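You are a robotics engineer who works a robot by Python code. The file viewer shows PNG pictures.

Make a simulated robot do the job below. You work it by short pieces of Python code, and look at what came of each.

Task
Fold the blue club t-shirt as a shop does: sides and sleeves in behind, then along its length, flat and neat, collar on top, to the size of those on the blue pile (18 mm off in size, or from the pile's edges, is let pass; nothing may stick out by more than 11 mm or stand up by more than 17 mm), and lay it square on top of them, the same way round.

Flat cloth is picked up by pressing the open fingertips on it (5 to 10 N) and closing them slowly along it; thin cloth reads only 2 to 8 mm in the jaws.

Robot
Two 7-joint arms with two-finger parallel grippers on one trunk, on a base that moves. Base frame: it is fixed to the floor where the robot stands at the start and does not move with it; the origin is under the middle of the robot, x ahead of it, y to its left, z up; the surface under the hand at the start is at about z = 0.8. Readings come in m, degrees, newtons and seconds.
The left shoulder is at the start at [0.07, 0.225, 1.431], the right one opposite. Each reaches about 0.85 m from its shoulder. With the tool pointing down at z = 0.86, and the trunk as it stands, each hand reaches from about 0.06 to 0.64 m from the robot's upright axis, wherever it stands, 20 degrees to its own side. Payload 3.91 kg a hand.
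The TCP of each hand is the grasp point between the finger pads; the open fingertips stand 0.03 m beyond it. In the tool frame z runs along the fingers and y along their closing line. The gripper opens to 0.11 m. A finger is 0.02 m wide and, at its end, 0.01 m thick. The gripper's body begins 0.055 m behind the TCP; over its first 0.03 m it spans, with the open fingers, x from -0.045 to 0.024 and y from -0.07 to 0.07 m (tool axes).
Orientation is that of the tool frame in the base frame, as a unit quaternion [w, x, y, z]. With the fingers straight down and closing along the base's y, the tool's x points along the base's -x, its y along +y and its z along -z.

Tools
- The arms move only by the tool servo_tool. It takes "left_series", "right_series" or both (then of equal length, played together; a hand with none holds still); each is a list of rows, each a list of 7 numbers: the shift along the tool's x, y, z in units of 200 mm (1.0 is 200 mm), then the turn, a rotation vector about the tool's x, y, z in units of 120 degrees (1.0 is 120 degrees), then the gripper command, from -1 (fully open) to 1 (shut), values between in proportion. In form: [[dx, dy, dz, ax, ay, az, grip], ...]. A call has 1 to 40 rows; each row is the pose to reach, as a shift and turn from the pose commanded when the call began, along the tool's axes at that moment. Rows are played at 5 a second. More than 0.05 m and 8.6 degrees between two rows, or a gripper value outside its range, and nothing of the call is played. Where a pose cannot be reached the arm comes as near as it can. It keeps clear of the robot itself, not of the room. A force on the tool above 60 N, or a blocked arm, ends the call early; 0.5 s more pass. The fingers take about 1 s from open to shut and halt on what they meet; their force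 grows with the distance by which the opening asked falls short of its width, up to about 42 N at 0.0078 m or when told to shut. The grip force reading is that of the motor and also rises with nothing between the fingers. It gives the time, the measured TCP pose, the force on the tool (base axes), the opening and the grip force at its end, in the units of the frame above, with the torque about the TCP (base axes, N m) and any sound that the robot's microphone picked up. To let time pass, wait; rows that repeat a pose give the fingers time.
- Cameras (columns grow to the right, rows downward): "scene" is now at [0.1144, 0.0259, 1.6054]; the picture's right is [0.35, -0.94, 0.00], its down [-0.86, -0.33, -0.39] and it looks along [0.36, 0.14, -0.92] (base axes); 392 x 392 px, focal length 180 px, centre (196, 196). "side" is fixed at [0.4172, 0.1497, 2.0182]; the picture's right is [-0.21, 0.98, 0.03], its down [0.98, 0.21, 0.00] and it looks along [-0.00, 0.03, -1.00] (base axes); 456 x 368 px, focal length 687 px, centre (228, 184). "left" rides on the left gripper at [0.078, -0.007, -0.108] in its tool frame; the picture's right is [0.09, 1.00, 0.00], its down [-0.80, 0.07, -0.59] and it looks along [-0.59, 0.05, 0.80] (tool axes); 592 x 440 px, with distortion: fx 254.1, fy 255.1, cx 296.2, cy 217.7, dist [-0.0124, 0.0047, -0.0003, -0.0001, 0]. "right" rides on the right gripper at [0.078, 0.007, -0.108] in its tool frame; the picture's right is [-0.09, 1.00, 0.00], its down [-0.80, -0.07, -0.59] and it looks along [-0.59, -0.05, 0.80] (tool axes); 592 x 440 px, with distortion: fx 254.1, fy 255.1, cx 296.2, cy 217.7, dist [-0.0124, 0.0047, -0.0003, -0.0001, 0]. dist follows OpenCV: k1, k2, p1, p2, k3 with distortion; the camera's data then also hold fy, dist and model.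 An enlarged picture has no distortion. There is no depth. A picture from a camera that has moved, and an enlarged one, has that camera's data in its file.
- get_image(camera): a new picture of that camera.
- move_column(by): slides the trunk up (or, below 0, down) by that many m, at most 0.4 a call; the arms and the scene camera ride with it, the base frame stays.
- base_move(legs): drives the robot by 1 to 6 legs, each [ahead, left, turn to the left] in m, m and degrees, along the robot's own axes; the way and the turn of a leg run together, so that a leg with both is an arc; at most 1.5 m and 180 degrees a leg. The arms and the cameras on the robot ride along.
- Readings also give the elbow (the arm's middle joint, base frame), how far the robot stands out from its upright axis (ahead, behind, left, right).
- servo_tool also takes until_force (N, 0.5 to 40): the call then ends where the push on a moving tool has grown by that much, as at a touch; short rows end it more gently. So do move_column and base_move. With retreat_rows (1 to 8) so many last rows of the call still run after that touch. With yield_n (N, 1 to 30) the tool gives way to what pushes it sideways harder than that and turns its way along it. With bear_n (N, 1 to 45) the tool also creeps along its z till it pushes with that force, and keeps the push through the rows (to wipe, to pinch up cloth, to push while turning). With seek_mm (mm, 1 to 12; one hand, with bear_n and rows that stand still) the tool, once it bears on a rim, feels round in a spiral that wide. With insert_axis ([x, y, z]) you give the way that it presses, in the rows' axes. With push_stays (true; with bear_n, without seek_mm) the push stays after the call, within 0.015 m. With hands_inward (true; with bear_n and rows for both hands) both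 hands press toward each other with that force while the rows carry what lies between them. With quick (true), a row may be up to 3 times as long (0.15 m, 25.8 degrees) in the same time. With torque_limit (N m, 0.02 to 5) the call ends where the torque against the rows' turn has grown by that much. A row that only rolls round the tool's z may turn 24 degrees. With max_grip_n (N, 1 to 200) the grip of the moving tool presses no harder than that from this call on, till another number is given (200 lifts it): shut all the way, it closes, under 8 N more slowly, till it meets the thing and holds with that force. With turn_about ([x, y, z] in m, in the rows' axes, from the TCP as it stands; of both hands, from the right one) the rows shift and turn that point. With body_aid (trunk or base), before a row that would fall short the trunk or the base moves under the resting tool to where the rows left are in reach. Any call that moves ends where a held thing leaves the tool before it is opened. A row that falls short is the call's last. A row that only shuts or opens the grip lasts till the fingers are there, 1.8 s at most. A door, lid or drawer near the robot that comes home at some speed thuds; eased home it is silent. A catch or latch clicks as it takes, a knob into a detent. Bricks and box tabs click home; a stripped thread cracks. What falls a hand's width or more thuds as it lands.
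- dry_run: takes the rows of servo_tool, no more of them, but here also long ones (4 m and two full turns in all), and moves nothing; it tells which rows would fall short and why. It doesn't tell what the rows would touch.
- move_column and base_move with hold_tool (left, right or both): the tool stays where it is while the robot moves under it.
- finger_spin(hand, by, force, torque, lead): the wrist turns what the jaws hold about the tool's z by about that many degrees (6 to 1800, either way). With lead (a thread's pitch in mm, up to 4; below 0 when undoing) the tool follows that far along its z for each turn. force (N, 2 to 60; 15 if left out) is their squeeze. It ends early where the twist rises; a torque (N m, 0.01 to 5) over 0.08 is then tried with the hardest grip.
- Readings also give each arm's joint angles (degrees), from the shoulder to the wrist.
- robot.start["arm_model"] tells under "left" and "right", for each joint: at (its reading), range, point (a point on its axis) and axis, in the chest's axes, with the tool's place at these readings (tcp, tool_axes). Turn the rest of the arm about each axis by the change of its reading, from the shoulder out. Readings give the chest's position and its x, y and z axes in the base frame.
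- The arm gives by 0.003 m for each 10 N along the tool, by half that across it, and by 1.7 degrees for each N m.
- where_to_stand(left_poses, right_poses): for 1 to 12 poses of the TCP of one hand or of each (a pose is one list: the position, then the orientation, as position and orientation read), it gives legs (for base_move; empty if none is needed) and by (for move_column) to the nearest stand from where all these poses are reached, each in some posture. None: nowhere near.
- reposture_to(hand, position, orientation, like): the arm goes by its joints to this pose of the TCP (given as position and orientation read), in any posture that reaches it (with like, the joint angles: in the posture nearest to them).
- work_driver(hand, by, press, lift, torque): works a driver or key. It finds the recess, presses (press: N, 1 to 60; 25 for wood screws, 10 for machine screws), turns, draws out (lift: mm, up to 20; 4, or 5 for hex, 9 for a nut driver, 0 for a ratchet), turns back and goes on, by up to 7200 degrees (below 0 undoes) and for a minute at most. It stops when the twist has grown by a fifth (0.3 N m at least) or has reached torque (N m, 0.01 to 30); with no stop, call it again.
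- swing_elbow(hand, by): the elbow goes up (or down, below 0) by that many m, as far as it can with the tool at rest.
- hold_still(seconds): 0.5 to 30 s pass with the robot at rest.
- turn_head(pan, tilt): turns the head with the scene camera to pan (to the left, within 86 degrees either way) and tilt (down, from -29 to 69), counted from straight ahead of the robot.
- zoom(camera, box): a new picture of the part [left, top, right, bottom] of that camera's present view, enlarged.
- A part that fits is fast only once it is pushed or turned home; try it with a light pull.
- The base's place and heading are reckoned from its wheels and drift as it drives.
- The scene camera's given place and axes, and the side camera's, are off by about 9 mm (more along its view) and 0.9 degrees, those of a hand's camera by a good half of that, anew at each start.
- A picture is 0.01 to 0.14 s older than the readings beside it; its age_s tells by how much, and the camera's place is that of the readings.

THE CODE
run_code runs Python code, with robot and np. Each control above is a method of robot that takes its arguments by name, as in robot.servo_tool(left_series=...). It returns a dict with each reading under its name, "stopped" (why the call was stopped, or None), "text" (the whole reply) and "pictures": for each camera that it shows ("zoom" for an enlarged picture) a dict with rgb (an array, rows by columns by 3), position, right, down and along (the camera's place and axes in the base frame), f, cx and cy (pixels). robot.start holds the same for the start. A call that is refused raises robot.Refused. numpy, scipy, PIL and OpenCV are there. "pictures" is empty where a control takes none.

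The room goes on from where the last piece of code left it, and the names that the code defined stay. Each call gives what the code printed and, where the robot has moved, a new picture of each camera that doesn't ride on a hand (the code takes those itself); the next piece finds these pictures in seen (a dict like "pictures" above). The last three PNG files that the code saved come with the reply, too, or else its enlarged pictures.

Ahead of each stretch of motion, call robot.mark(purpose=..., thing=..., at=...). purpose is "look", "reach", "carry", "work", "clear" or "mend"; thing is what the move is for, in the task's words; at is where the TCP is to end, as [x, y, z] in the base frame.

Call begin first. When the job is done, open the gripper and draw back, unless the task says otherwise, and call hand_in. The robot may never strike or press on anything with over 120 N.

Request:
begin()

```text
The code runs in /workdir/runs/start0.
time_s: 0.0
left_position: [0.4187, 0.4405, 1.1205]
left_orientation: [-0.001, 0.0, 1.0, 0.0]
left_ft_force: [0.0, 0.0, 0.0]
left_moment: [0.0, 0.0, 0.0]
left_gripper_width: 0.1102
left_grasp_force: 0.0
left_joint angles: [-38.0, 114.9, 13.9, 103.7, -59.6, 12.7, 118.5]
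left_elbow: [0.166, 0.495, 1.522]
right_position: [0.443, 0.0292, 1.0115]
right_orientation: [0.0, 0.0, 1.0, 0.0]
right_ft_force: [0.0, 0.0, 0.0]
right_moment: [0.0, 0.0, 0.0]
right_gripper_width: 0.1102
right_grasp_force: 0.1
right_joint angles: [11.9, -7.2, -34.9, 88.7, 4.3, -102.4, 31.2]
right_elbow: [0.147, -0.176, 1.144]
trunk travel left (down, up): [-0.926, 0.014]
robot x, y, heading: [-0.0013, 0.0023, -0.0]
stands out: [0.49, 0.26, 0.57, 0.28]
chest position: [0.0047, 0.0032, 1.4306]
chest axes: [[1.0, 0.0, -0.0033], [0.0, 1.0, -0.0022], [0.0033, 0.0022, 1.0]]
head pan, tilt: [20.7, 67.0]
at 0 s; pictures: scene, side
```

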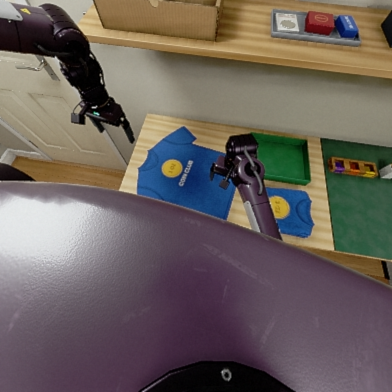

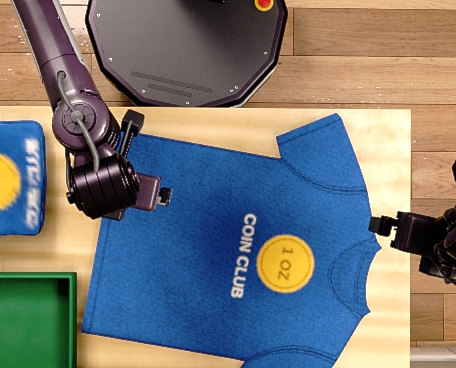

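```python
import os, json
from PIL import Image
print(os.getcwd())
print(robot.start.keys())
print(robot.start['text'])
print(robot.start['arm_model'])
def save(p,name,scale=1):
    im=Image.fromarray(np.asarray(p['rgb']).astype(np.uint8))
    if scale!=1: im=im.resize((int(im.width*scale),int(im.height*scale)),Image.LANCZOS)
    im.save(name)
z=robot.zoom(camera='scene',box=[110,90,340,280])
print(z['text'])
print({k:v for k,v in z['pictures']['zoom'].items() if k!='rgb'}, z['pictures']['zoom']['rgb'].shape)
save(z['pictures']['zoom'],'a.png')
l=robot.get_image(camera='left'); r=robot.get_image(camera='right')
save(l['pictures']['left'],'l.png'); save(r['pictures']['right'],'r.png')
print({k:v for k,v in r['pictures']['right'].items() if k!='rgb'})
```

```text
/workdir/runs/start0
dict_keys(['stopped', 'text', 'time_s', 'left_position', 'left_orientation', 'left_ft_force', 'left_moment', 'left_gripper_width', 'left_grasp_force', 'left_joint angles', 'left_elbow', 'right_position', 'right_orientation', 'right_ft_force', 'right_moment', 'right_gripper_width', 'right_grasp_force', 'right_joint angles', 'right_elbow', 'trunk travel left (down, up)', 'robot x, y, heading', 'stands out', 'chest position', 'chest axes', 'head pan, tilt', 'pictures', 'arm_model'])
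time_s: 0.0
left_position: [0.4187, 0.4405, 1.1205]
left_orientation: [-0.001, 0.0, 1.0, 0.0]
left_ft_force: [0.0, 0.0, 0.0]
left_moment: [0.0, 0.0, 0.0]
left_gripper_width: 0.1102
left_grasp_force: 0.0
left_joint angles: [-38.0, 114.9, 13.9, 103.7, -59.6, 12.7, 118.5]
left_elbow: [0.166, 0.495, 1.522]
right_position: [0.443, 0.0292, 1.0115]
right_orientation: [0.0, 0.0, 1.0, 0.0]
right_ft_force: [0.0, 0.0, 0.0]
right_moment: [0.0, 0.0, 0.0]
right_gripper_width: 0.1102
right_grasp_force: 0.1
right_joint angles: [11.9, -7.2, -34.9, 88.7, 4.3, -102.4, 31.2]
right_elbow: [0.147, -0.176, 1.144]
trunk travel left (down, up): [-0.926, 0.014]
robot x, y, heading: [-0.0013, 0.0023, -0.0]
stands out: [0.49, 0.26, 0.57, 0.28]
chest position: [0.0047, 0.0032, 1.4306]
chest axes: [[1.0, 0.0, -0.0033], [0.0, 1.0, -0.0022], [0.0033, 0.0022, 1.0]]
head pan, tilt: [20.7, 67.0]
{'left': {'at': [-37.98, 114.93, 13.91, 103.67, -59.64, 12.72, 118.48], 'range': [[-66.0, 170.0], [-23.0, 147.0], [-147.0, 147.0], [2.0, 144.0], [-84.0, 84.0], [-115.0, 115.0], [-172.0, 172.0]], 'point': [[0.0653, 0.1518, 0.0008], [0.0653, 0.2218, 0.0009], [0.0885, 0.3034, 0.0311], [0.1608, 0.4916, 0.093], [0.4021, 0.42, -0.0421], [0.4103, 0.4347, -0.1152], [0.4106, 0.435, -0.1702]], 'axis': [[0.0, -1.0, -0.0022], [0.7903, 0.0014, -0.6127], [-0.2583, -0.9061, -0.3351], [-0.3494, 0.411, -0.842], [-0.4638, -0.8567, -0.2257], [-0.8791, 0.4766, -0.0027], [-0.0052, -0.0038, 1.0]], 'slides': [False, False, False, False, False, False, False], 'tcp': [0.4113, 0.4355, -0.3052], 'tool_axes': [[-1.0, -0.0002, -0.0052], [-0.0002, 1.0, 0.0038], [0.0052, 0.0038, -1.0]]}, 'right': {'at': [11.86, -7.22, -34.86, 88.74, 4.35, -102.42, 31.23], 'range': [[-66.0, 170.0], [-23.0, 147.0], [-147.0, 147.0], [2.0, 144.0], [-84.0, 84.0], [-115.0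, 115.0], [-172.0, 172.0]], 'point': [[0.0653, -0.1582, 0.0001], [0.0653, -0.2282, -0.0001], [0.0839, -0.2167, -0.0874], [0.1432, -0.1785, -0.2862], [0.3726, -0.014, -0.2426], [0.4352, 0.024, -0.2259], [0.4355, 0.0242, -0.2809]], 'axis': [[0.0, -1.0, -0.0022], [-0.978, 0.0005, -0.2088], [0.2072, 0.1279, -0.9699], [0.5805, -0.8141, 0.0167], [0.1898, 0.1154, -0.975], [0.5188, -0.8549, -0.0002], [0.0061, 0.0039, -1.0]], 'slides': [False, False, False, False, False, False, False], 'tcp': [0.4363, 0.0247, -0.4159], 'tool_axes': [[-1.0, -0.0004, -0.0061], [-0.0004, 1.0, 0.0039], [0.0061, 0.0039, -1.0]]}}
1.70 times; it has an f, cx and cy of its own
{'position': array([0.1144, 0.0259, 1.6054]), 'right': array([ 3.530e-01, -9.356e-01,  9.000e-04]), 'down': array([-0.8623, -0.3257, -0.3877]), 'along': array([ 0.363 ,  0.1361, -0.9218]), 'f': 306.7, 'cx': 146.6, 'cy': 214.7, 'age_s': 0.125} (392, 392, 3)
{'position': array([0.3649, 0.0358, 1.1203]), 'right': array([ 0.0885,  0.9961, -0.0015]), 'down': array([ 0.8012, -0.0703,  0.5943]), 'along': array([ 0.5917, -0.0538, -0.8043]), 'f': 254.1, 'cx': 296.2, 'cy': 217.7, 'fy': 255.1, 'dist': array([-0.0124,  0.0047, -0.0003, -0.0001,  0.    ]), 'model': 'radial', 'age_s': 0.108}
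at 0 s; pictures: a.png, l.png, r.png
```

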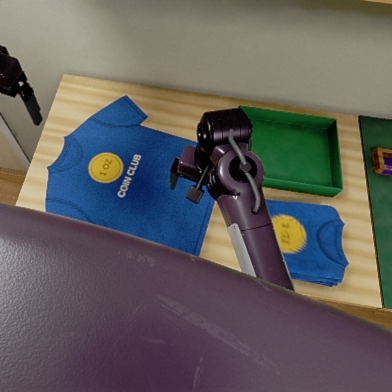

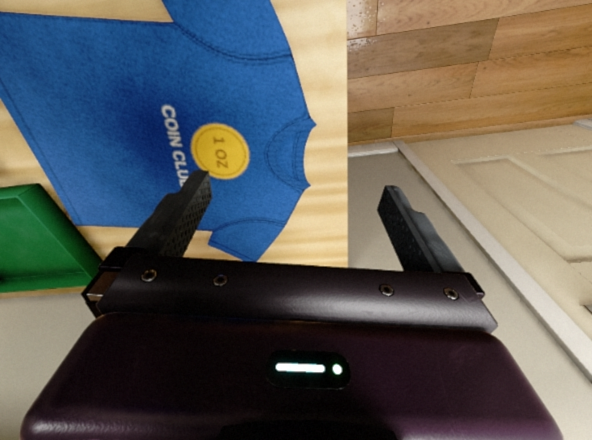

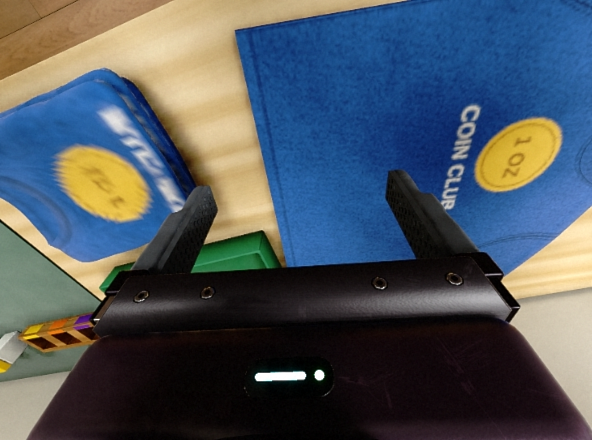

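```python
import cv2
from scipy.spatial.transform import Rotation as Rot
def proj(p,P):
    P=np.asarray(P,float)
    d=P-np.asarray(p['position'])
    x=d@np.asarray(p['right']); y=d@np.asarray(p['down']); z=d@np.asarray(p['along'])
    x=x/z;y=y/z
    if 'dist' in p and p['dist'] is not None:
        k1,k2,p1,p2,k3=p['dist']; r2=x*x+y*y
        f=1+k1*r2+k2*r2*r2+k3*r2**3
        x,y=x*f+2*p1*x*y+p2*(r2+2*x*x), y*f+p1*(r2+2*y*y)+2*p2*x*y
    u=p['f']*x+p['cx']; v=p.get('fy',p['f'])*y+p['cy']
    u=np.where(z>0,u,-1e4)
    return np.stack([u,v],-1)
def ray(p,u,v):
    x=(u-p['cx'])/p['f']; y=(v-p['cy'])/p.get('fy',p['f'])
    if 'dist' in p and p['dist'] is not None:
        q=cv2.undistortPoints(np.array([[[x,y]]],float),np.eye(3),np.asarray(p['dist'],float)); x,y=q[0,0]
    d=x*np.asarray(p['right'])+y*np.asarray(p['down'])+np.asarray(p['along'])
    return np.asarray(p['position'],float),d/np.linalg.norm(d)
def hit(p,u,v,z=0.8):
    o,d=ray(p,u,v); return o+d*(z-o[2])/d[2]
def ortho(p,z=0.8,xr=(0.2,0.9),yr=(-0.5,0.55),res=0.001,grid=0.05):
    # picture: up = +x, left = +y
    xs=np.arange(xr[1],xr[0],-res); ys=np.arange(yr[1],yr[0],-res)
    X,Y=np.meshgrid(xs,ys,indexing='ij')
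    uv=proj(p,np.stack([X,Y,np.full_like(X,z)],-1))
    im=cv2.remap(np.asarray(p['rgb']).astype(np.uint8),(uv[...,0]-0.5).astype(np.float32),(uv[...,1]-0.5).astype(np.float32),cv2.INTER_CUBIC)
    im=im.copy()
    if grid:
        ov=im.copy()
        for x in np.arange(np.ceil(xr[0]/grid-1e-6)*grid,xr[1],grid):
            r=int(round((xr[1]-x)/res)); cv2.line(ov,(0,r),(im.shape[1],r),(255,255,255),1)
        for y in np.arange(np.ceil(yr[0]/grid-1e-6)*grid,yr[1],grid):
            c=int(round((yr[1]-y)/res)); cv2.line(ov,(c,0),(c,im.shape[0]),(255,255,255),1)
        im=cv2.addWeighted(im,0.7,ov,0.3,0)
        for x in np.arange(np.ceil(xr[0]/grid-1e-6)*grid,xr[1],grid):
            r=int(round((xr[1]-x)/res)); cv2.putText(im,'%.2f'%x,(2,r-2),cv2.FONT_HERSHEY_SIMPLEX,0.4,(255,0,0),1)
        for y in np.arange(np.ceil(yr[0]/grid-1e-6)*grid,yr[1],grid):
            c=int(round((yr[1]-y)/res)); cv2.putText(im,'%.2f'%y,(c+2,12),cv2.FONT_HERSHEY_SIMPLEX,0.4,(255,0,0),1)
    return im
def sv(im,name): Image.fromarray(im).save(name)
S0=robot.start['pictures']; L0=l['pictures']['left']; R0=r['pictures']['right']
zs=robot.zoom(camera='scene',box=[120,100,330,260])['pictures']['zoom']
sv(ortho(S0['side']),'a.png'); sv(ortho(zs),'b.png'); sv(ortho(R0),'c.png')
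```

```text
at 0 s; pictures: a.png, b.png, c.png
```

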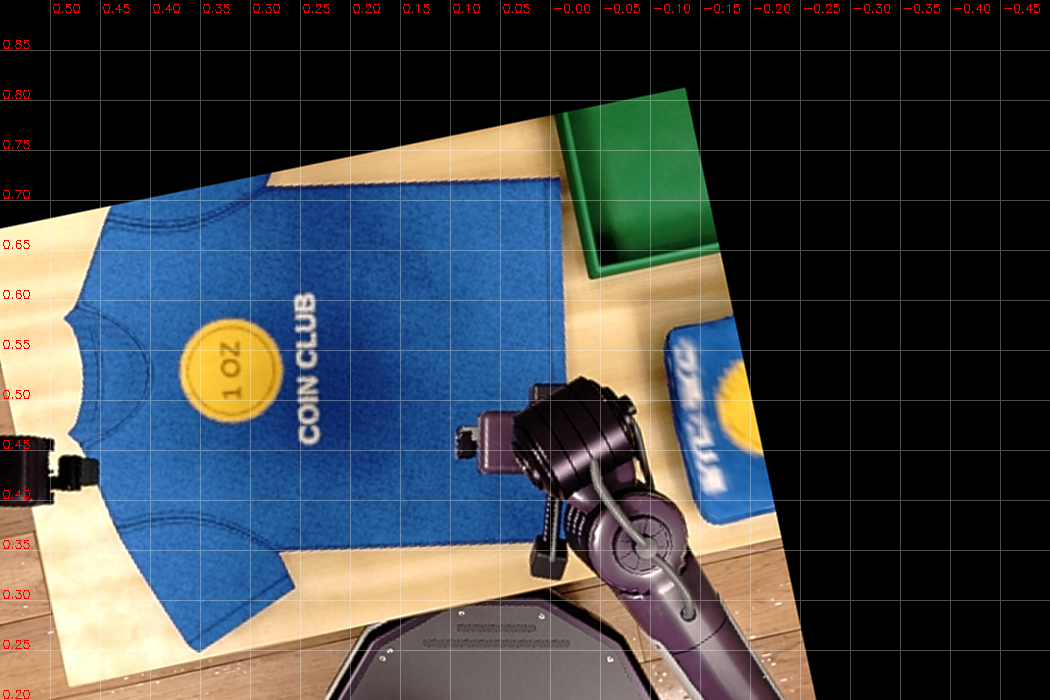

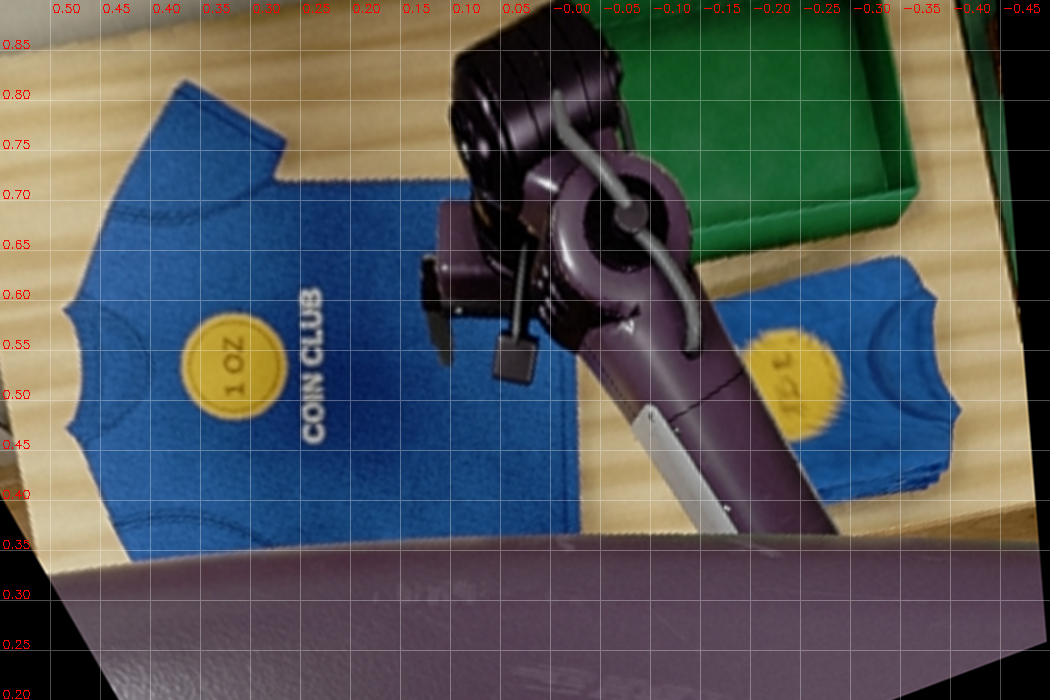

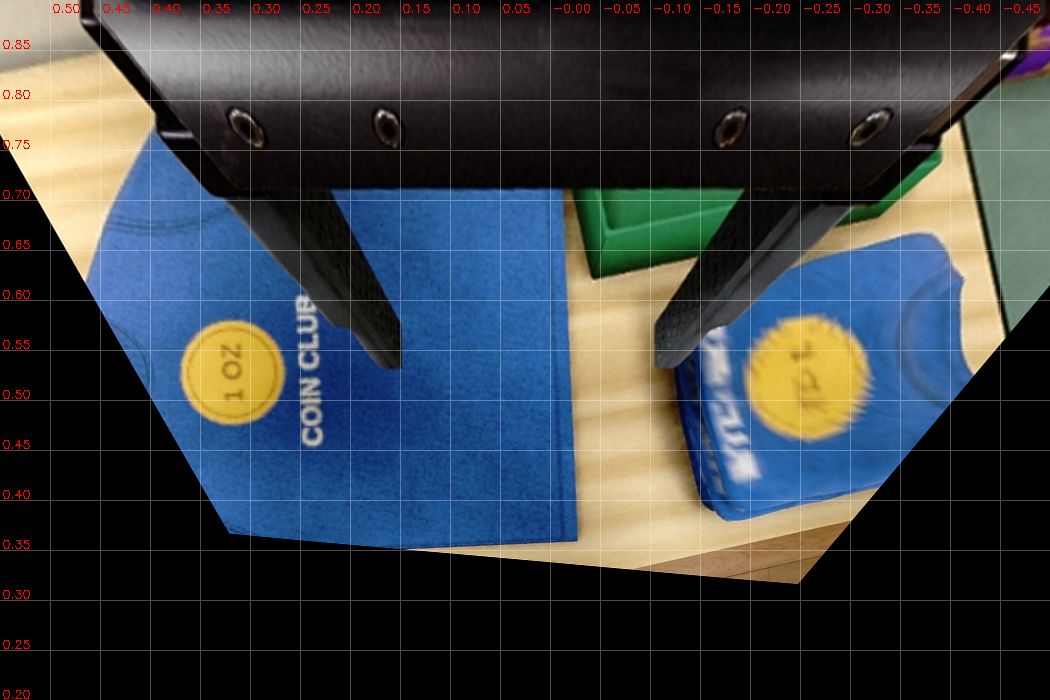

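```python
z1=robot.zoom(camera='right',box=[0,55,210,265])['pictures']['zoom']
z2=robot.zoom(camera='side',box=[0,110,130,240])['pictures']['zoom']
z3=robot.zoom(camera='left',box=[150,70,330,250])['pictures']['zoom']
print(z1['rgb'].shape,z2['rgb'].shape)
save(z1,'a.png',2);save(z2,'b.png',2);save(z3,'c.png',2)
```

```text
(444, 592, 3) (368, 456, 3)
at 0 s; pictures: a.png, b.png, c.png
```

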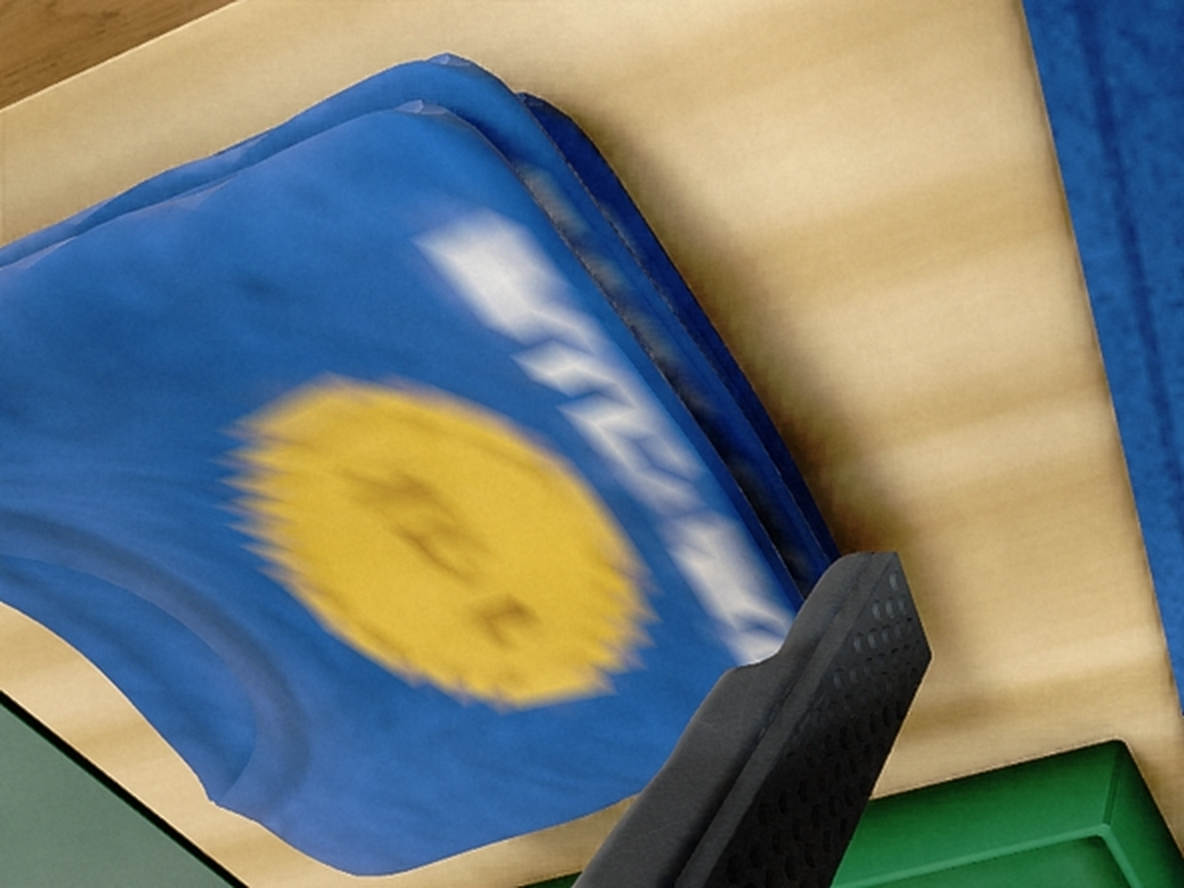

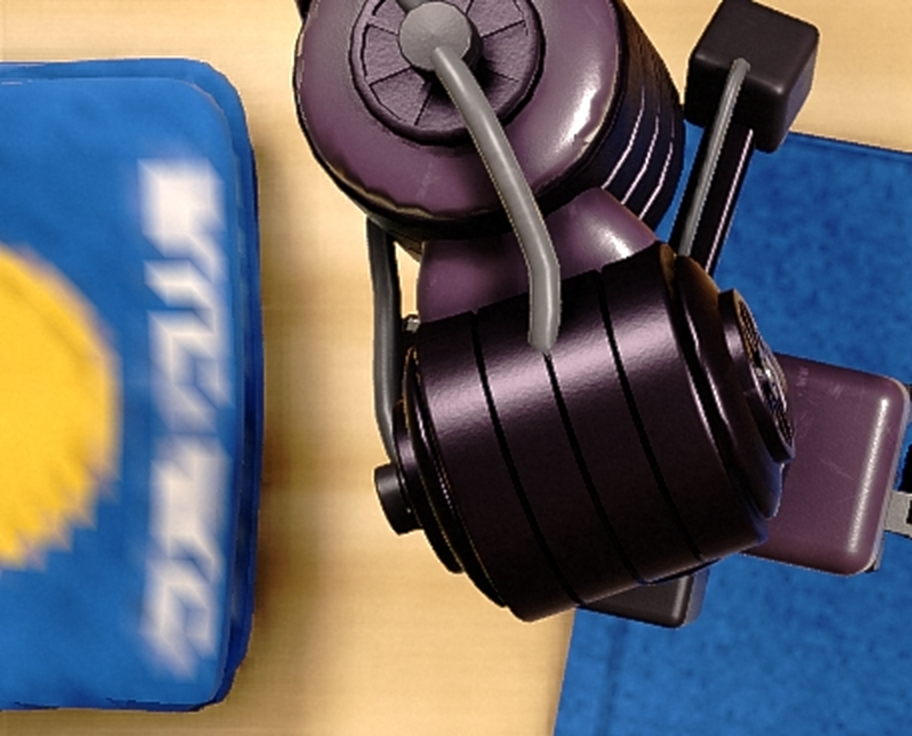

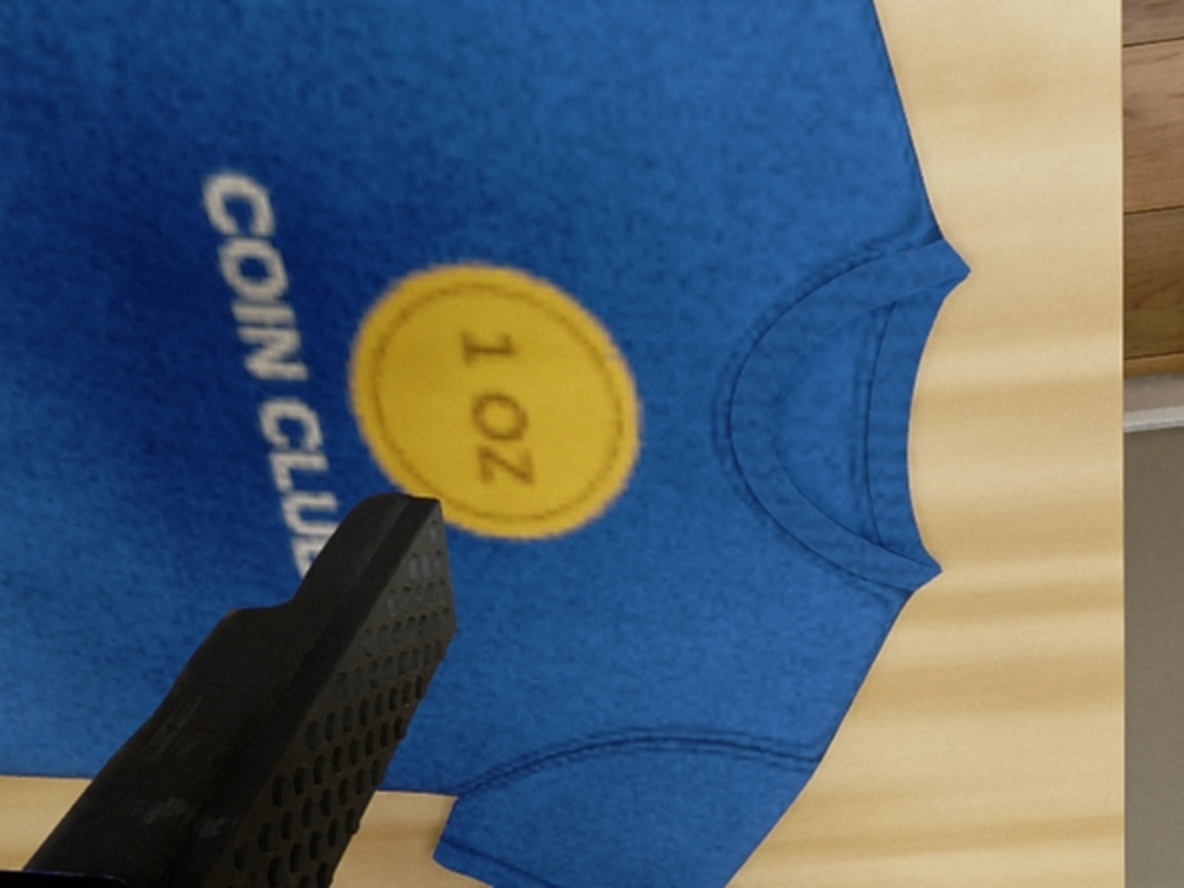

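```python
def zoomp(cam,box): return robot.zoom(camera=cam,box=box)['pictures']['zoom']
def yellow_center(p):
    im=np.asarray(p['rgb']).astype(np.uint8); hsv=cv2.cvtColor(im,cv2.COLOR_RGB2HSV)
    m=((hsv[...,0]>15)&(hsv[...,0]<35)&(hsv[...,1]>170)&(hsv[...,2]>90)).astype(np.uint8)
    m=cv2.morphologyEx(m,cv2.MORPH_CLOSE,np.ones((7,7)))
    cs,_=cv2.findContours(m,cv2.RETR_EXTERNAL,cv2.CHAIN_APPROX_NONE)
    cs=sorted(cs,key=cv2.contourArea,reverse=True)
    return cs
def tri(rays):
    A=np.zeros((3,3));b=np.zeros(3)
    for o,d in rays:
        M=np.eye(3)-np.outer(d,d);A+=M;b+=M@o
    P=np.linalg.solve(A,b)
    return P,[np.linalg.norm(np.cross(P-o,d)) for o,d in rays]
ZS1=zoomp('scene',[130,115,240,225]); ZS2=zoomp('scene',[245,170,325,250]); ZS3=zoomp('scene',[60,0,200,140])
save(ZS1,'a.png',2); save(ZS2,'b.png',2); save(ZS3,'c.png',2)
for nm,p in [('side',S0['side']),('scene',ZS1),('L',L0),('R',R0),('scene2',ZS2),('Rz',z1)]:
    for c in yellow_center(p)[:2]:
        if cv2.contourArea(c)<300: continue
        pts=np.array([hit(p,u+.5,v+.5,0.8) for u,v in c[:,0]])
        e=cv2.fitEllipse((pts[:,:2]*1000).astype(np.float32))
        print(nm,np.round(e[0],1),np.round(e[1],1),np.round(p['position'],3))
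```

```text
side [530.  318.4] [93.4 95.1] [0.417 0.15  2.018]
side [ 490.5 -190.8] [29.7 89.8] [0.417 0.15  2.018]
scene [533.7 315. ] [95.9 96.3] [0.114 0.026 1.605]
scene [901.7 189.9] [  8.8 244.2] [0.114 0.026 1.605]
L [527.1 313.5] [91.7 93. ] [0.342 0.433 1.229]
L [324.7 823.4] [30.9 67.5] [0.342 0.433 1.229]
R [527.  316.1] [92.2 94.7] [0.365 0.036 1.12 ]
R [ 521.1 -256.1] [ 99.7 104.7] [0.365 0.036 1.12 ]
scene2 [ 518.9 -243.9] [ 78.5 101.3] [0.114 0.026 1.605]
Rz [ 521.6 -256.4] [101.9 107.6] [0.365 0.036 1.12 ]
Rz [ 369.3 -277.7] [13.4 44. ] [0.365 0.036 1.12 ]
at 0 s; pictures: a.png, b.png, c.png
```

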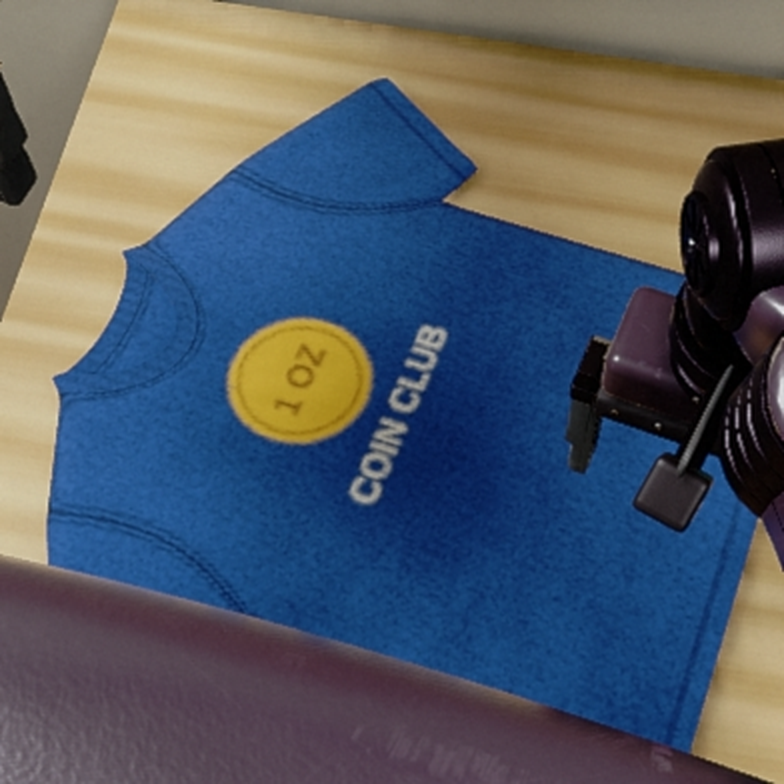

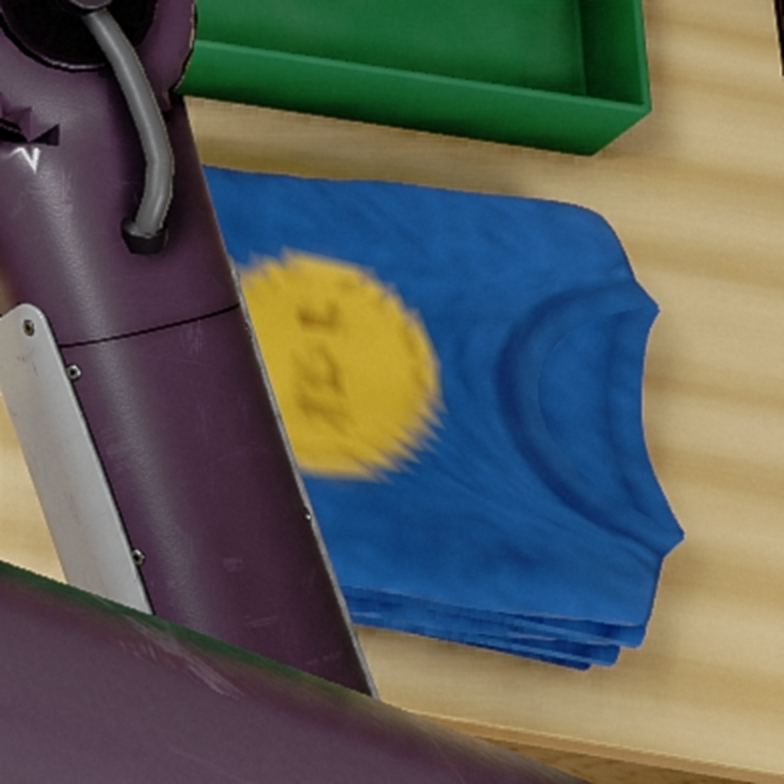

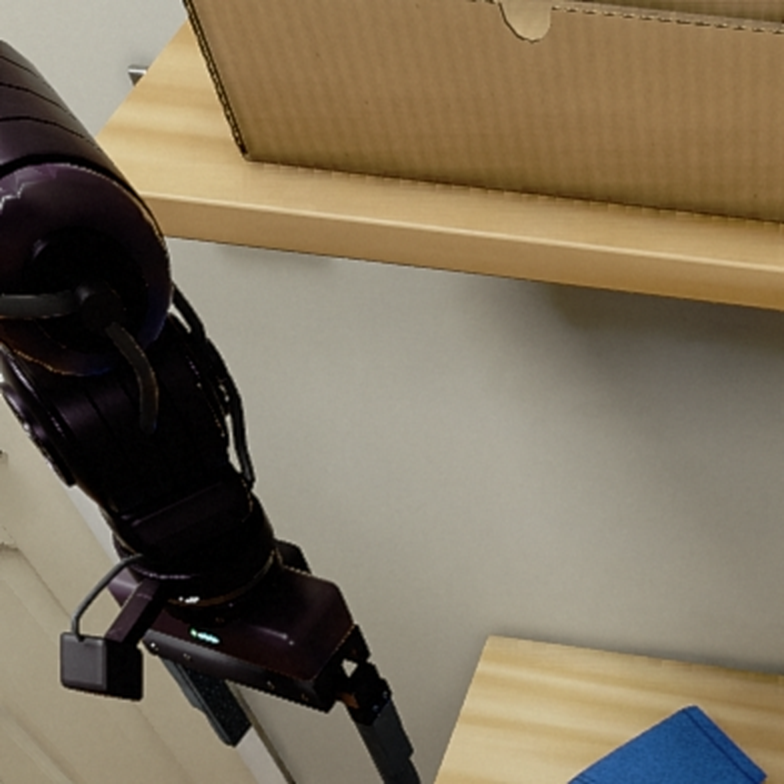

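```python
print('far collar tip',tri([ray(ZS2,330,155.5),ray(z1,106,400)]))
print('fold corner near top',tri([ray(z2,100,45),ray(z1,208,52)]))
print('text B top', tri([ray(z2,70,81),ray(z1,207,120)]))
# table edges
A=hit(S0['side'],411,109); B=hit(S0['side'],0,107); C=hit(ZS3,245,318)
print(A,B,C)
ev=(A-B)/np.linalg.norm(A-B); eu=np.array([ev[1],-ev[0],0]); print(ev,eu,np.degrees(np.arctan2(eu[1],eu[0])), A@eu, C@eu, A@ev, C@ev)
for nm,px in [('top',(392,136)),('bot',(392,154)),('corner',(52,95)),('bracket',(68,36)),('wallshadow',(100,128))]:
    o,d=ray(ZS3,*px)
    print(nm,[np.round(((o+d*((U-o@eu)/(d@eu)))@np.array([eu,ev,[0,0,1]]).T),3).tolist() for U in (0.6,0.65,0.7,0.75,0.8,0.92)])
sv(ortho(z1,z=0.845,xr=(0.33,0.68),yr=(-0.42,-0.07),res=0.0005),'a.png')
sv(ortho(ZS2,z=0.845,xr=(0.33,0.68),yr=(-0.42,-0.07),res=0.0005),'b.png')
sv(ortho(z2,z=0.845,xr=(0.33,0.68),yr=(-0.42,-0.07),res=0.0005),'c.png')
```

```text
far collar tip (array([ 0.59201405, -0.37447317,  0.82582179]), [np.float64(0.00598960868263763), np.float64(0.00598960868263757)])
fold corner near top (array([ 0.38508871, -0.14787193,  0.86203796]), [np.float64(0.0006256955562307339), np.float64(0.0006256955562306667)])
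text B top (array([ 0.40994742, -0.15876498,  0.86852673]), [np.float64(0.00027671055135988516), np.float64(0.0002767105513598799)])
[0.21259825 0.48133471 0.8       ] [ 0.36467933 -0.23070393  0.8       ] [0.83157487 0.60742355 0.8       ]
[-2.08874263e-01  9.77942505e-01 -3.04964993e-16] [0.9779425  0.20887426 0.        ] 12.05638936141964 0.30844730178298496 0.9401075579628658 0.4263113671088146 0.42033071732441557
top [[0.6, 0.065, 1.348], [0.65, 0.071, 1.321], [0.7, 0.078, 1.295], [0.75, 0.084, 1.268], [0.8, 0.091, 1.242], [0.92, 0.107, 1.178]]
bot [[0.6, 0.064, 1.334], [0.65, 0.071, 1.306], [0.7, 0.078, 1.278], [0.75, 0.084, 1.25], [0.8, 0.091, 1.222], [0.92, 0.106, 1.155]]
corner [[0.6, 0.362, 1.355], [0.65, 0.4, 1.329], [0.7, 0.437, 1.304], [0.75, 0.474, 1.278], [0.8, 0.512, 1.252], [0.92, 0.602, 1.19]]
bracket [[0.6, 0.323, 1.396], [0.65, 0.357, 1.375], [0.7, 0.39, 1.353], [0.75, 0.423, 1.331], [0.8, 0.457, 1.31], [0.92, 0.537, 1.258]]
wallshadow [[0.6, 0.331, 1.333], [0.65, 0.365, 1.305], [0.7, 0.399, 1.277], [0.75, 0.433, 1.249], [0.8, 0.467, 1.22], [0.92, 0.549, 1.153]]
at 0 s; pictures: a.png, b.png, c.png
```

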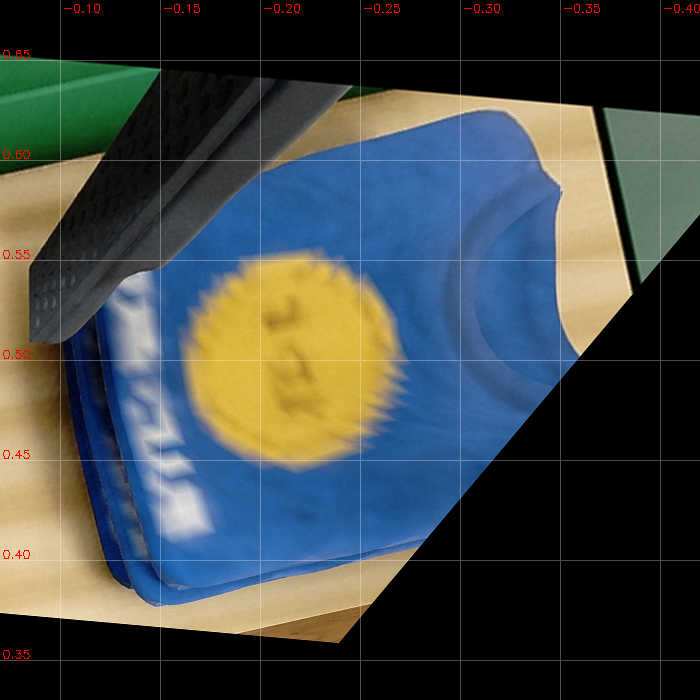

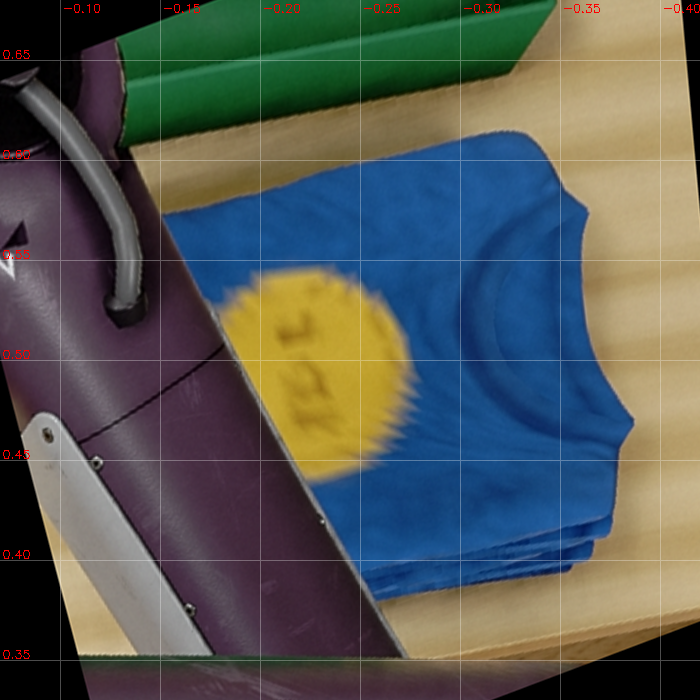

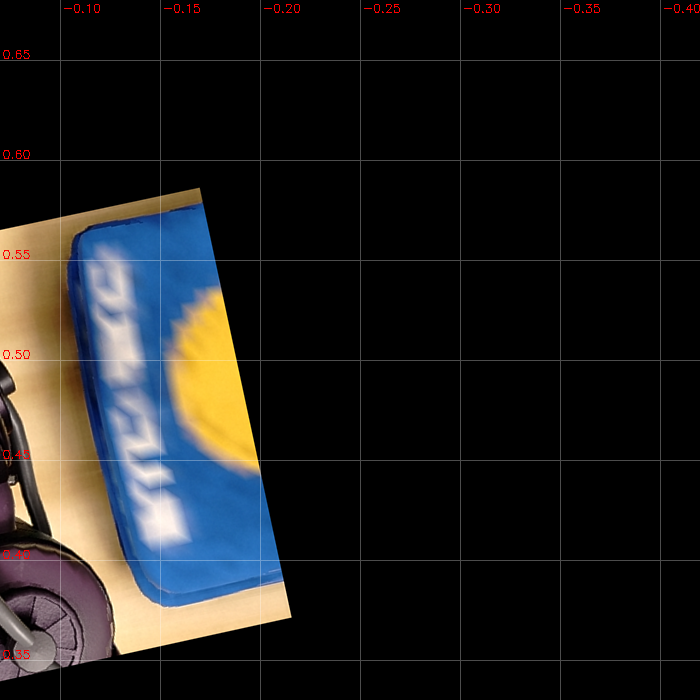

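```python
a=zoomp('scene',[292,215,392,315]); b=zoomp('side',[70,0,300,130]); c=zoomp('scene',[60,120,160,220])
save(a,'a.png',2);save(b,'b.png',2);save(c,'c.png',2)
```

```text
at 0 s; pictures: a.png, b.png, c.png
```

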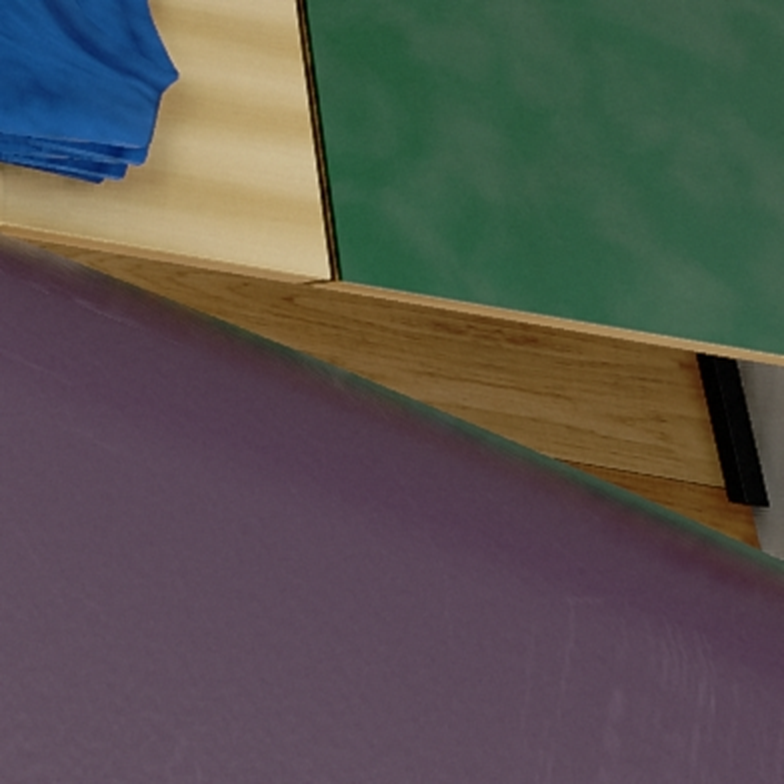

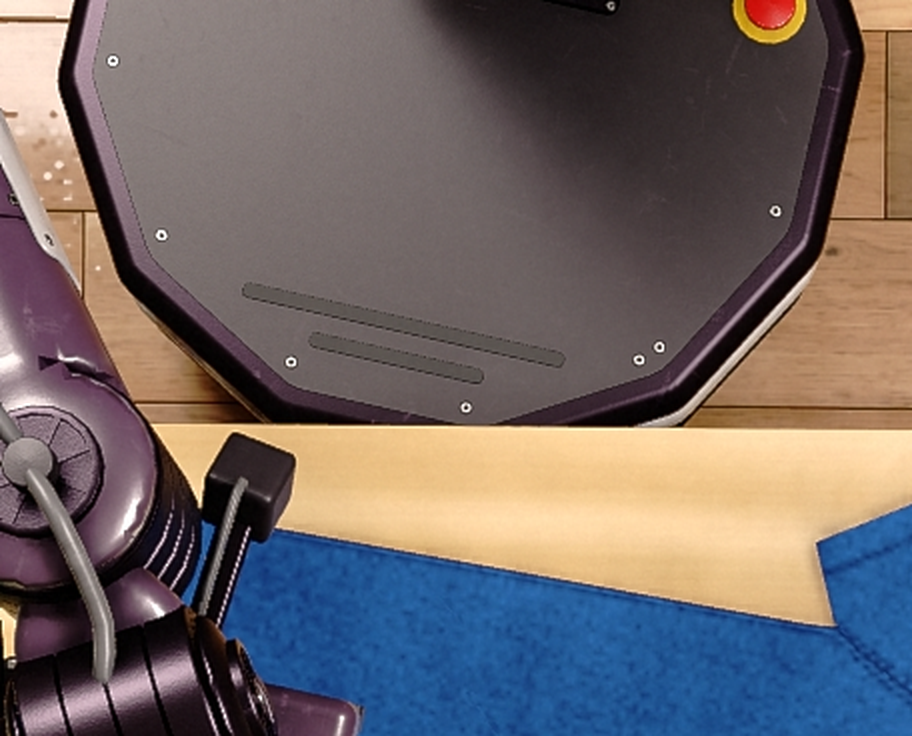

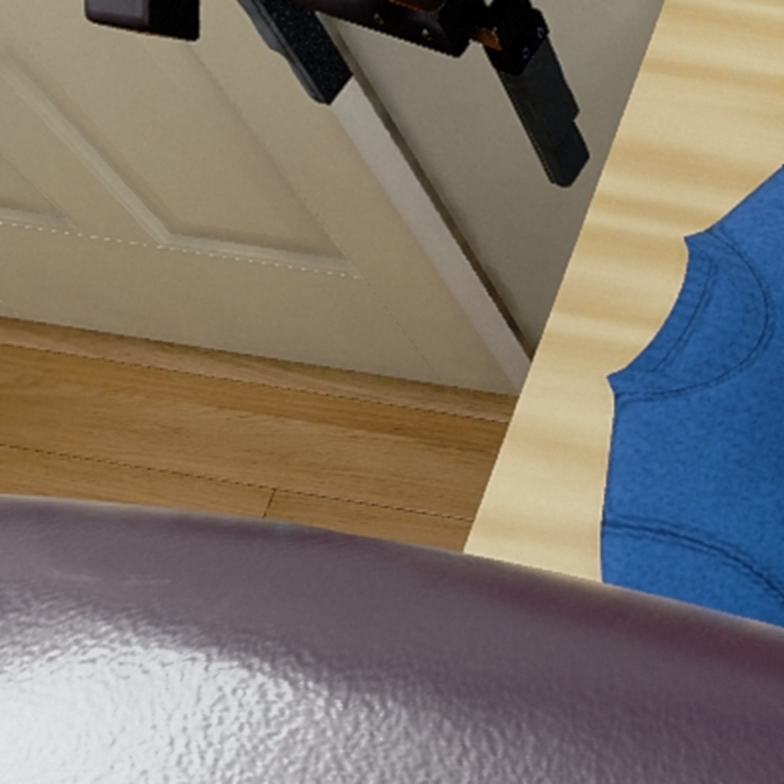

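```python
TA=np.radians(12.05); eu=np.array([np.cos(TA),np.sin(TA),0]); ev=np.array([-np.sin(TA),np.cos(TA),0]); ez=np.array([0,0,1.])
def UV(P): P=np.asarray(P); return np.stack([P@eu,P@ev,P[...,2]],-1)
def XY(U,V,z): return U*eu+V*ev+z*ez
print('foot',UV(hit(a,372,251,0.03)),UV(hit(a,358,177,0.03)))
print('table seam',UV(hit(a,165,140)))
# shirt outline from side + scene
def bluemask(p):
    im=np.asarray(p['rgb']).astype(np.float32)
    im=cv2.GaussianBlur(im,(3,3),0)
    return ((im[...,2]>im[...,0]*1.35+8)&(im[...,2]>im[...,1]*1.05)).astype(np.uint8)
def outline(p,z=0.802,minarea=500):
    m=bluemask(p); m=cv2.morphologyEx(m,cv2.MORPH_CLOSE,np.ones((3,3)))
    cs,_=cv2.findContours(m,cv2.RETR_EXTERNAL,cv2.CHAIN_APPROX_NONE)
    return [np.array([hit(p,u+.5,v+.5,z) for u,v in cv2.approxPolyDP(c,1.2,True)[:,0]]) for c in sorted(cs,key=cv2.contourArea,reverse=True) if cv2.contourArea(c)>minarea]
np.set_printoptions(precision=4,suppress=True,linewidth=160)
for nm,p in [('side',S0['side']),('scene',ZS1),('L',L0),('R',R0)]:
    print(nm,[np.round(q[:2],3).tolist() for q in outline(p)[0]])
AM=robot.start['arm_model']
def fk(side,q):
    m=AM[side]; R=np.eye(3); t=np.zeros(3); pts=[];axs=[]
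    for i in range(7):
        ax=np.array(m['axis'][i]); p=np.array(m['point'][i])
        pts.append(R@p+t); axs.append(R@ax)
        Ri=Rot.from_rotvec(ax/np.linalg.norm(ax)*np.radians(q[i]-m['at'][i])).as_matrix()
        t=t+R@(p-Ri@p); R=R@Ri
    return R@np.array(m['tcp'])+t, R@np.array(m['tool_axes']).T, np.array(pts),np.array(axs)
def ik(side,P,Rt,q0,it=60):
    m=AM[side]; lo,hi=np.array(m['range']).T; q=np.array(q0,float)
    for k in range(it):
        p,R,pts,axs=fk(side,q)
        e=np.r_[P-p,0.2*Rot.from_matrix(Rt@R.T).as_rotvec()]
        J=np.vstack([np.cross(axs,p-pts).T,0.2*axs.T])
        w=np.ones(7)
        for _ in range(2):
            Jw=J*w; dq=w*(Jw.T@np.linalg.solve(Jw@Jw.T+1e-4*np.eye(6),e))
            w=np.where(((q<=lo+2.01)&(dq<0))|((q>=hi-2.01)&(dq>0)),0,w)
        dq=np.degrees(dq); dq*=min(1,12/max(1e-9,np.abs(dq).max()))
        q=np.clip(q+dq,lo+2,hi-2)
        if np.linalg.norm(e)<2e-4: break
    return q,np.linalg.norm(e[:3]),np.degrees(np.linalg.norm(e[3:])/0.2)
for s in ('left','right'): print(fk(s,robot.start[s+'_joint angles'])[:2])
```

```text
foot [ 0.29188701 -1.51061823  0.03      ] [ 0.43638572 -1.51785928  0.03      ]
table seam [ 0.28883695 -0.57495031  0.8       ]
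side [[0.257, 0.361], [0.251, 0.352], [0.252, 0.347], [0.311, 0.259], [0.32, 0.259], [0.341, 0.271], [0.351, 0.269], [0.359, 0.021], [0.364, 0.01], [0.372, 0.006], [0.399, 0.003], [0.408, 0.005], [0.428, 0.031], [0.426, 0.066], [0.428, 0.07], [0.451, 0.074], [0.452, 0.076], [0.444, 0.079], [0.444, 0.092], [0.463, 0.096], [0.473, 0.091], [0.474, 0.075], [0.488, 0.069], [0.49, 0.026], [0.495, 0.02], [0.509, 0.021], [0.513, 0.019], [0.515, -0.004], [0.519, -0.014], [0.615, -0.01], [0.707, -0.01], [0.721, -0.007], [0.711, 0.267], [0.713, 0.284], [0.726, 0.281], [0.694, 0.438], [0.598, 0.471], [0.584, 0.483], [0.563, 0.471], [0.524, 0.464], [0.498, 0.466], [0.479, 0.471], [0.466, 0.479], [0.456, 0.468], [0.442, 0.463], [0.439, 0.455], [0.417, 0.452], [0.359, 0.427]]
scene [[0.589, 0.483], [0.561, 0.469], [0.53, 0.465], [0.507, 0.467], [0.479, 0.475], [0.472, 0.482], [0.452, 0.466], [0.37, 0.434], [0.343, 0.419], [0.339, 0.414], [0.35, 0.31], [0.349, 0.295], [0.354, 0.271], [0.354, 0.222], [0.358, 0.203], [0.364, 0.097], [0.363, 0.054], [0.366, -0.011], [0.365, -0.027], [0.367, -0.03], [0.545, -0.025], [0.554, -0.009], [0.579, 0.009], [0.582, 0.021], [0.579, 0.023], [0.564, 0.023], [0.561, 0.013], [0.556, 0.012], [0.517, 0.02], [0.515, 0.025], [0.52, 0.053], [0.527, 0.058], [0.559, 0.054], [0.567, 0.049], [0.571, 0.04], [0.581, 0.041], [0.583, 0.045], [0.583, 0.099], [0.579, 0.102], [0.542, 0.097], [0.535, 0.099], [0.533, 0.103], [0.536, 0.11], [0.555, 0.115], [0.557, 0.118], [0.581, 0.122], [0.599, 0.128], [0.641, 0.129], [0.645, 0.127], [0.645, 0.118], [0.65, 0.113], [0.684, 0.113], [0.697, 0.11], [0.7, 0.101], [0.699, 0.079], [0.718, 0.078], [0.716, 0.273], [0.723, 0.278], [0.755, 0.265], [0.76, 0.267], [0.816, 0.362], [0.804, 0.376], [0.72, 0.425], [0.686, 0.441], [0.604,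 0.47]]
L [[0.357, 0.043], [0.467, -0.021], [0.519, -0.016], [0.715, -0.011], [0.708, 0.13], [0.622, 0.203], [0.618, 0.221], [0.608, 0.233], [0.599, 0.231], [0.584, 0.233], [0.576, 0.229], [0.566, 0.231], [0.56, 0.229], [0.533, 0.23], [0.529, 0.235], [0.528, 0.245], [0.537, 0.252], [0.554, 0.251], [0.557, 0.24], [0.563, 0.237], [0.564, 0.25], [0.57, 0.25], [0.575, 0.24], [0.576, 0.253], [0.564, 0.271], [0.528, 0.261], [0.512, 0.263], [0.496, 0.271], [0.478, 0.293], [0.473, 0.31], [0.473, 0.324], [0.477, 0.337], [0.492, 0.356], [0.516, 0.368], [0.54, 0.367], [0.554, 0.361], [0.57, 0.348], [0.577, 0.337], [0.582, 0.308], [0.579, 0.292], [0.623, 0.289], [0.675, 0.26], [0.703, 0.25], [0.703, 0.276], [0.709, 0.282], [0.739, 0.272], [0.751, 0.273], [0.783, 0.337], [0.799, 0.346], [0.797, 0.374], [0.695, 0.429], [0.594, 0.465], [0.577, 0.477], [0.555, 0.465], [0.519, 0.459], [0.486, 0.463], [0.474, 0.466], [0.465, 0.474], [0.447, 0.46], [0.362, 0.425], [0.314, 0.396], [0.325, 0.259], [0.344, 0.268], [0.348, 0.265], [0.356, 0.096]]
R [[0.367, 0.319], [0.351, 0.141], [0.352, 0.14], [0.36, -0.024], [0.371, -0.027], [0.408, -0.023], [0.71, -0.011], [0.714, 0.012], [0.713, 0.202], [0.709, 0.219], [0.699, 0.217], [0.574, 0.15], [0.536, 0.148], [0.531, 0.155], [0.532, 0.168], [0.554, 0.189], [0.57, 0.199], [0.573, 0.215], [0.588, 0.232], [0.585, 0.234], [0.558, 0.23], [0.548, 0.233], [0.536, 0.23], [0.529, 0.236], [0.53, 0.247], [0.533, 0.25], [0.539, 0.252], [0.547, 0.25], [0.553, 0.252], [0.558, 0.248], [0.557, 0.239], [0.56, 0.237], [0.565, 0.239], [0.566, 0.249], [0.571, 0.252], [0.575, 0.238], [0.579, 0.251], [0.592, 0.254], [0.601, 0.254], [0.604, 0.246], [0.609, 0.246], [0.649, 0.283], [0.705, 0.33], [0.705, 0.337], [0.719, 0.352], [0.762, 0.389], [0.76, 0.397], [0.697, 0.431],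 [0.616, 0.462]]
(array([ 0.4111,  0.4353, -0.3055]), array([[-1.    , -0.0003,  0.0052],
       [-0.0003,  1.    ,  0.0032],
       [-0.0052,  0.0032, -1.    ]]))
(array([ 0.4364,  0.0247, -0.416 ]), array([[-1.    , -0.0024,  0.0067],
       [-0.0024,  1.    ,  0.003 ],
       [-0.0067,  0.003 , -1.    ]]))
at 0 s; pictures: none, as the robot has not moved
```

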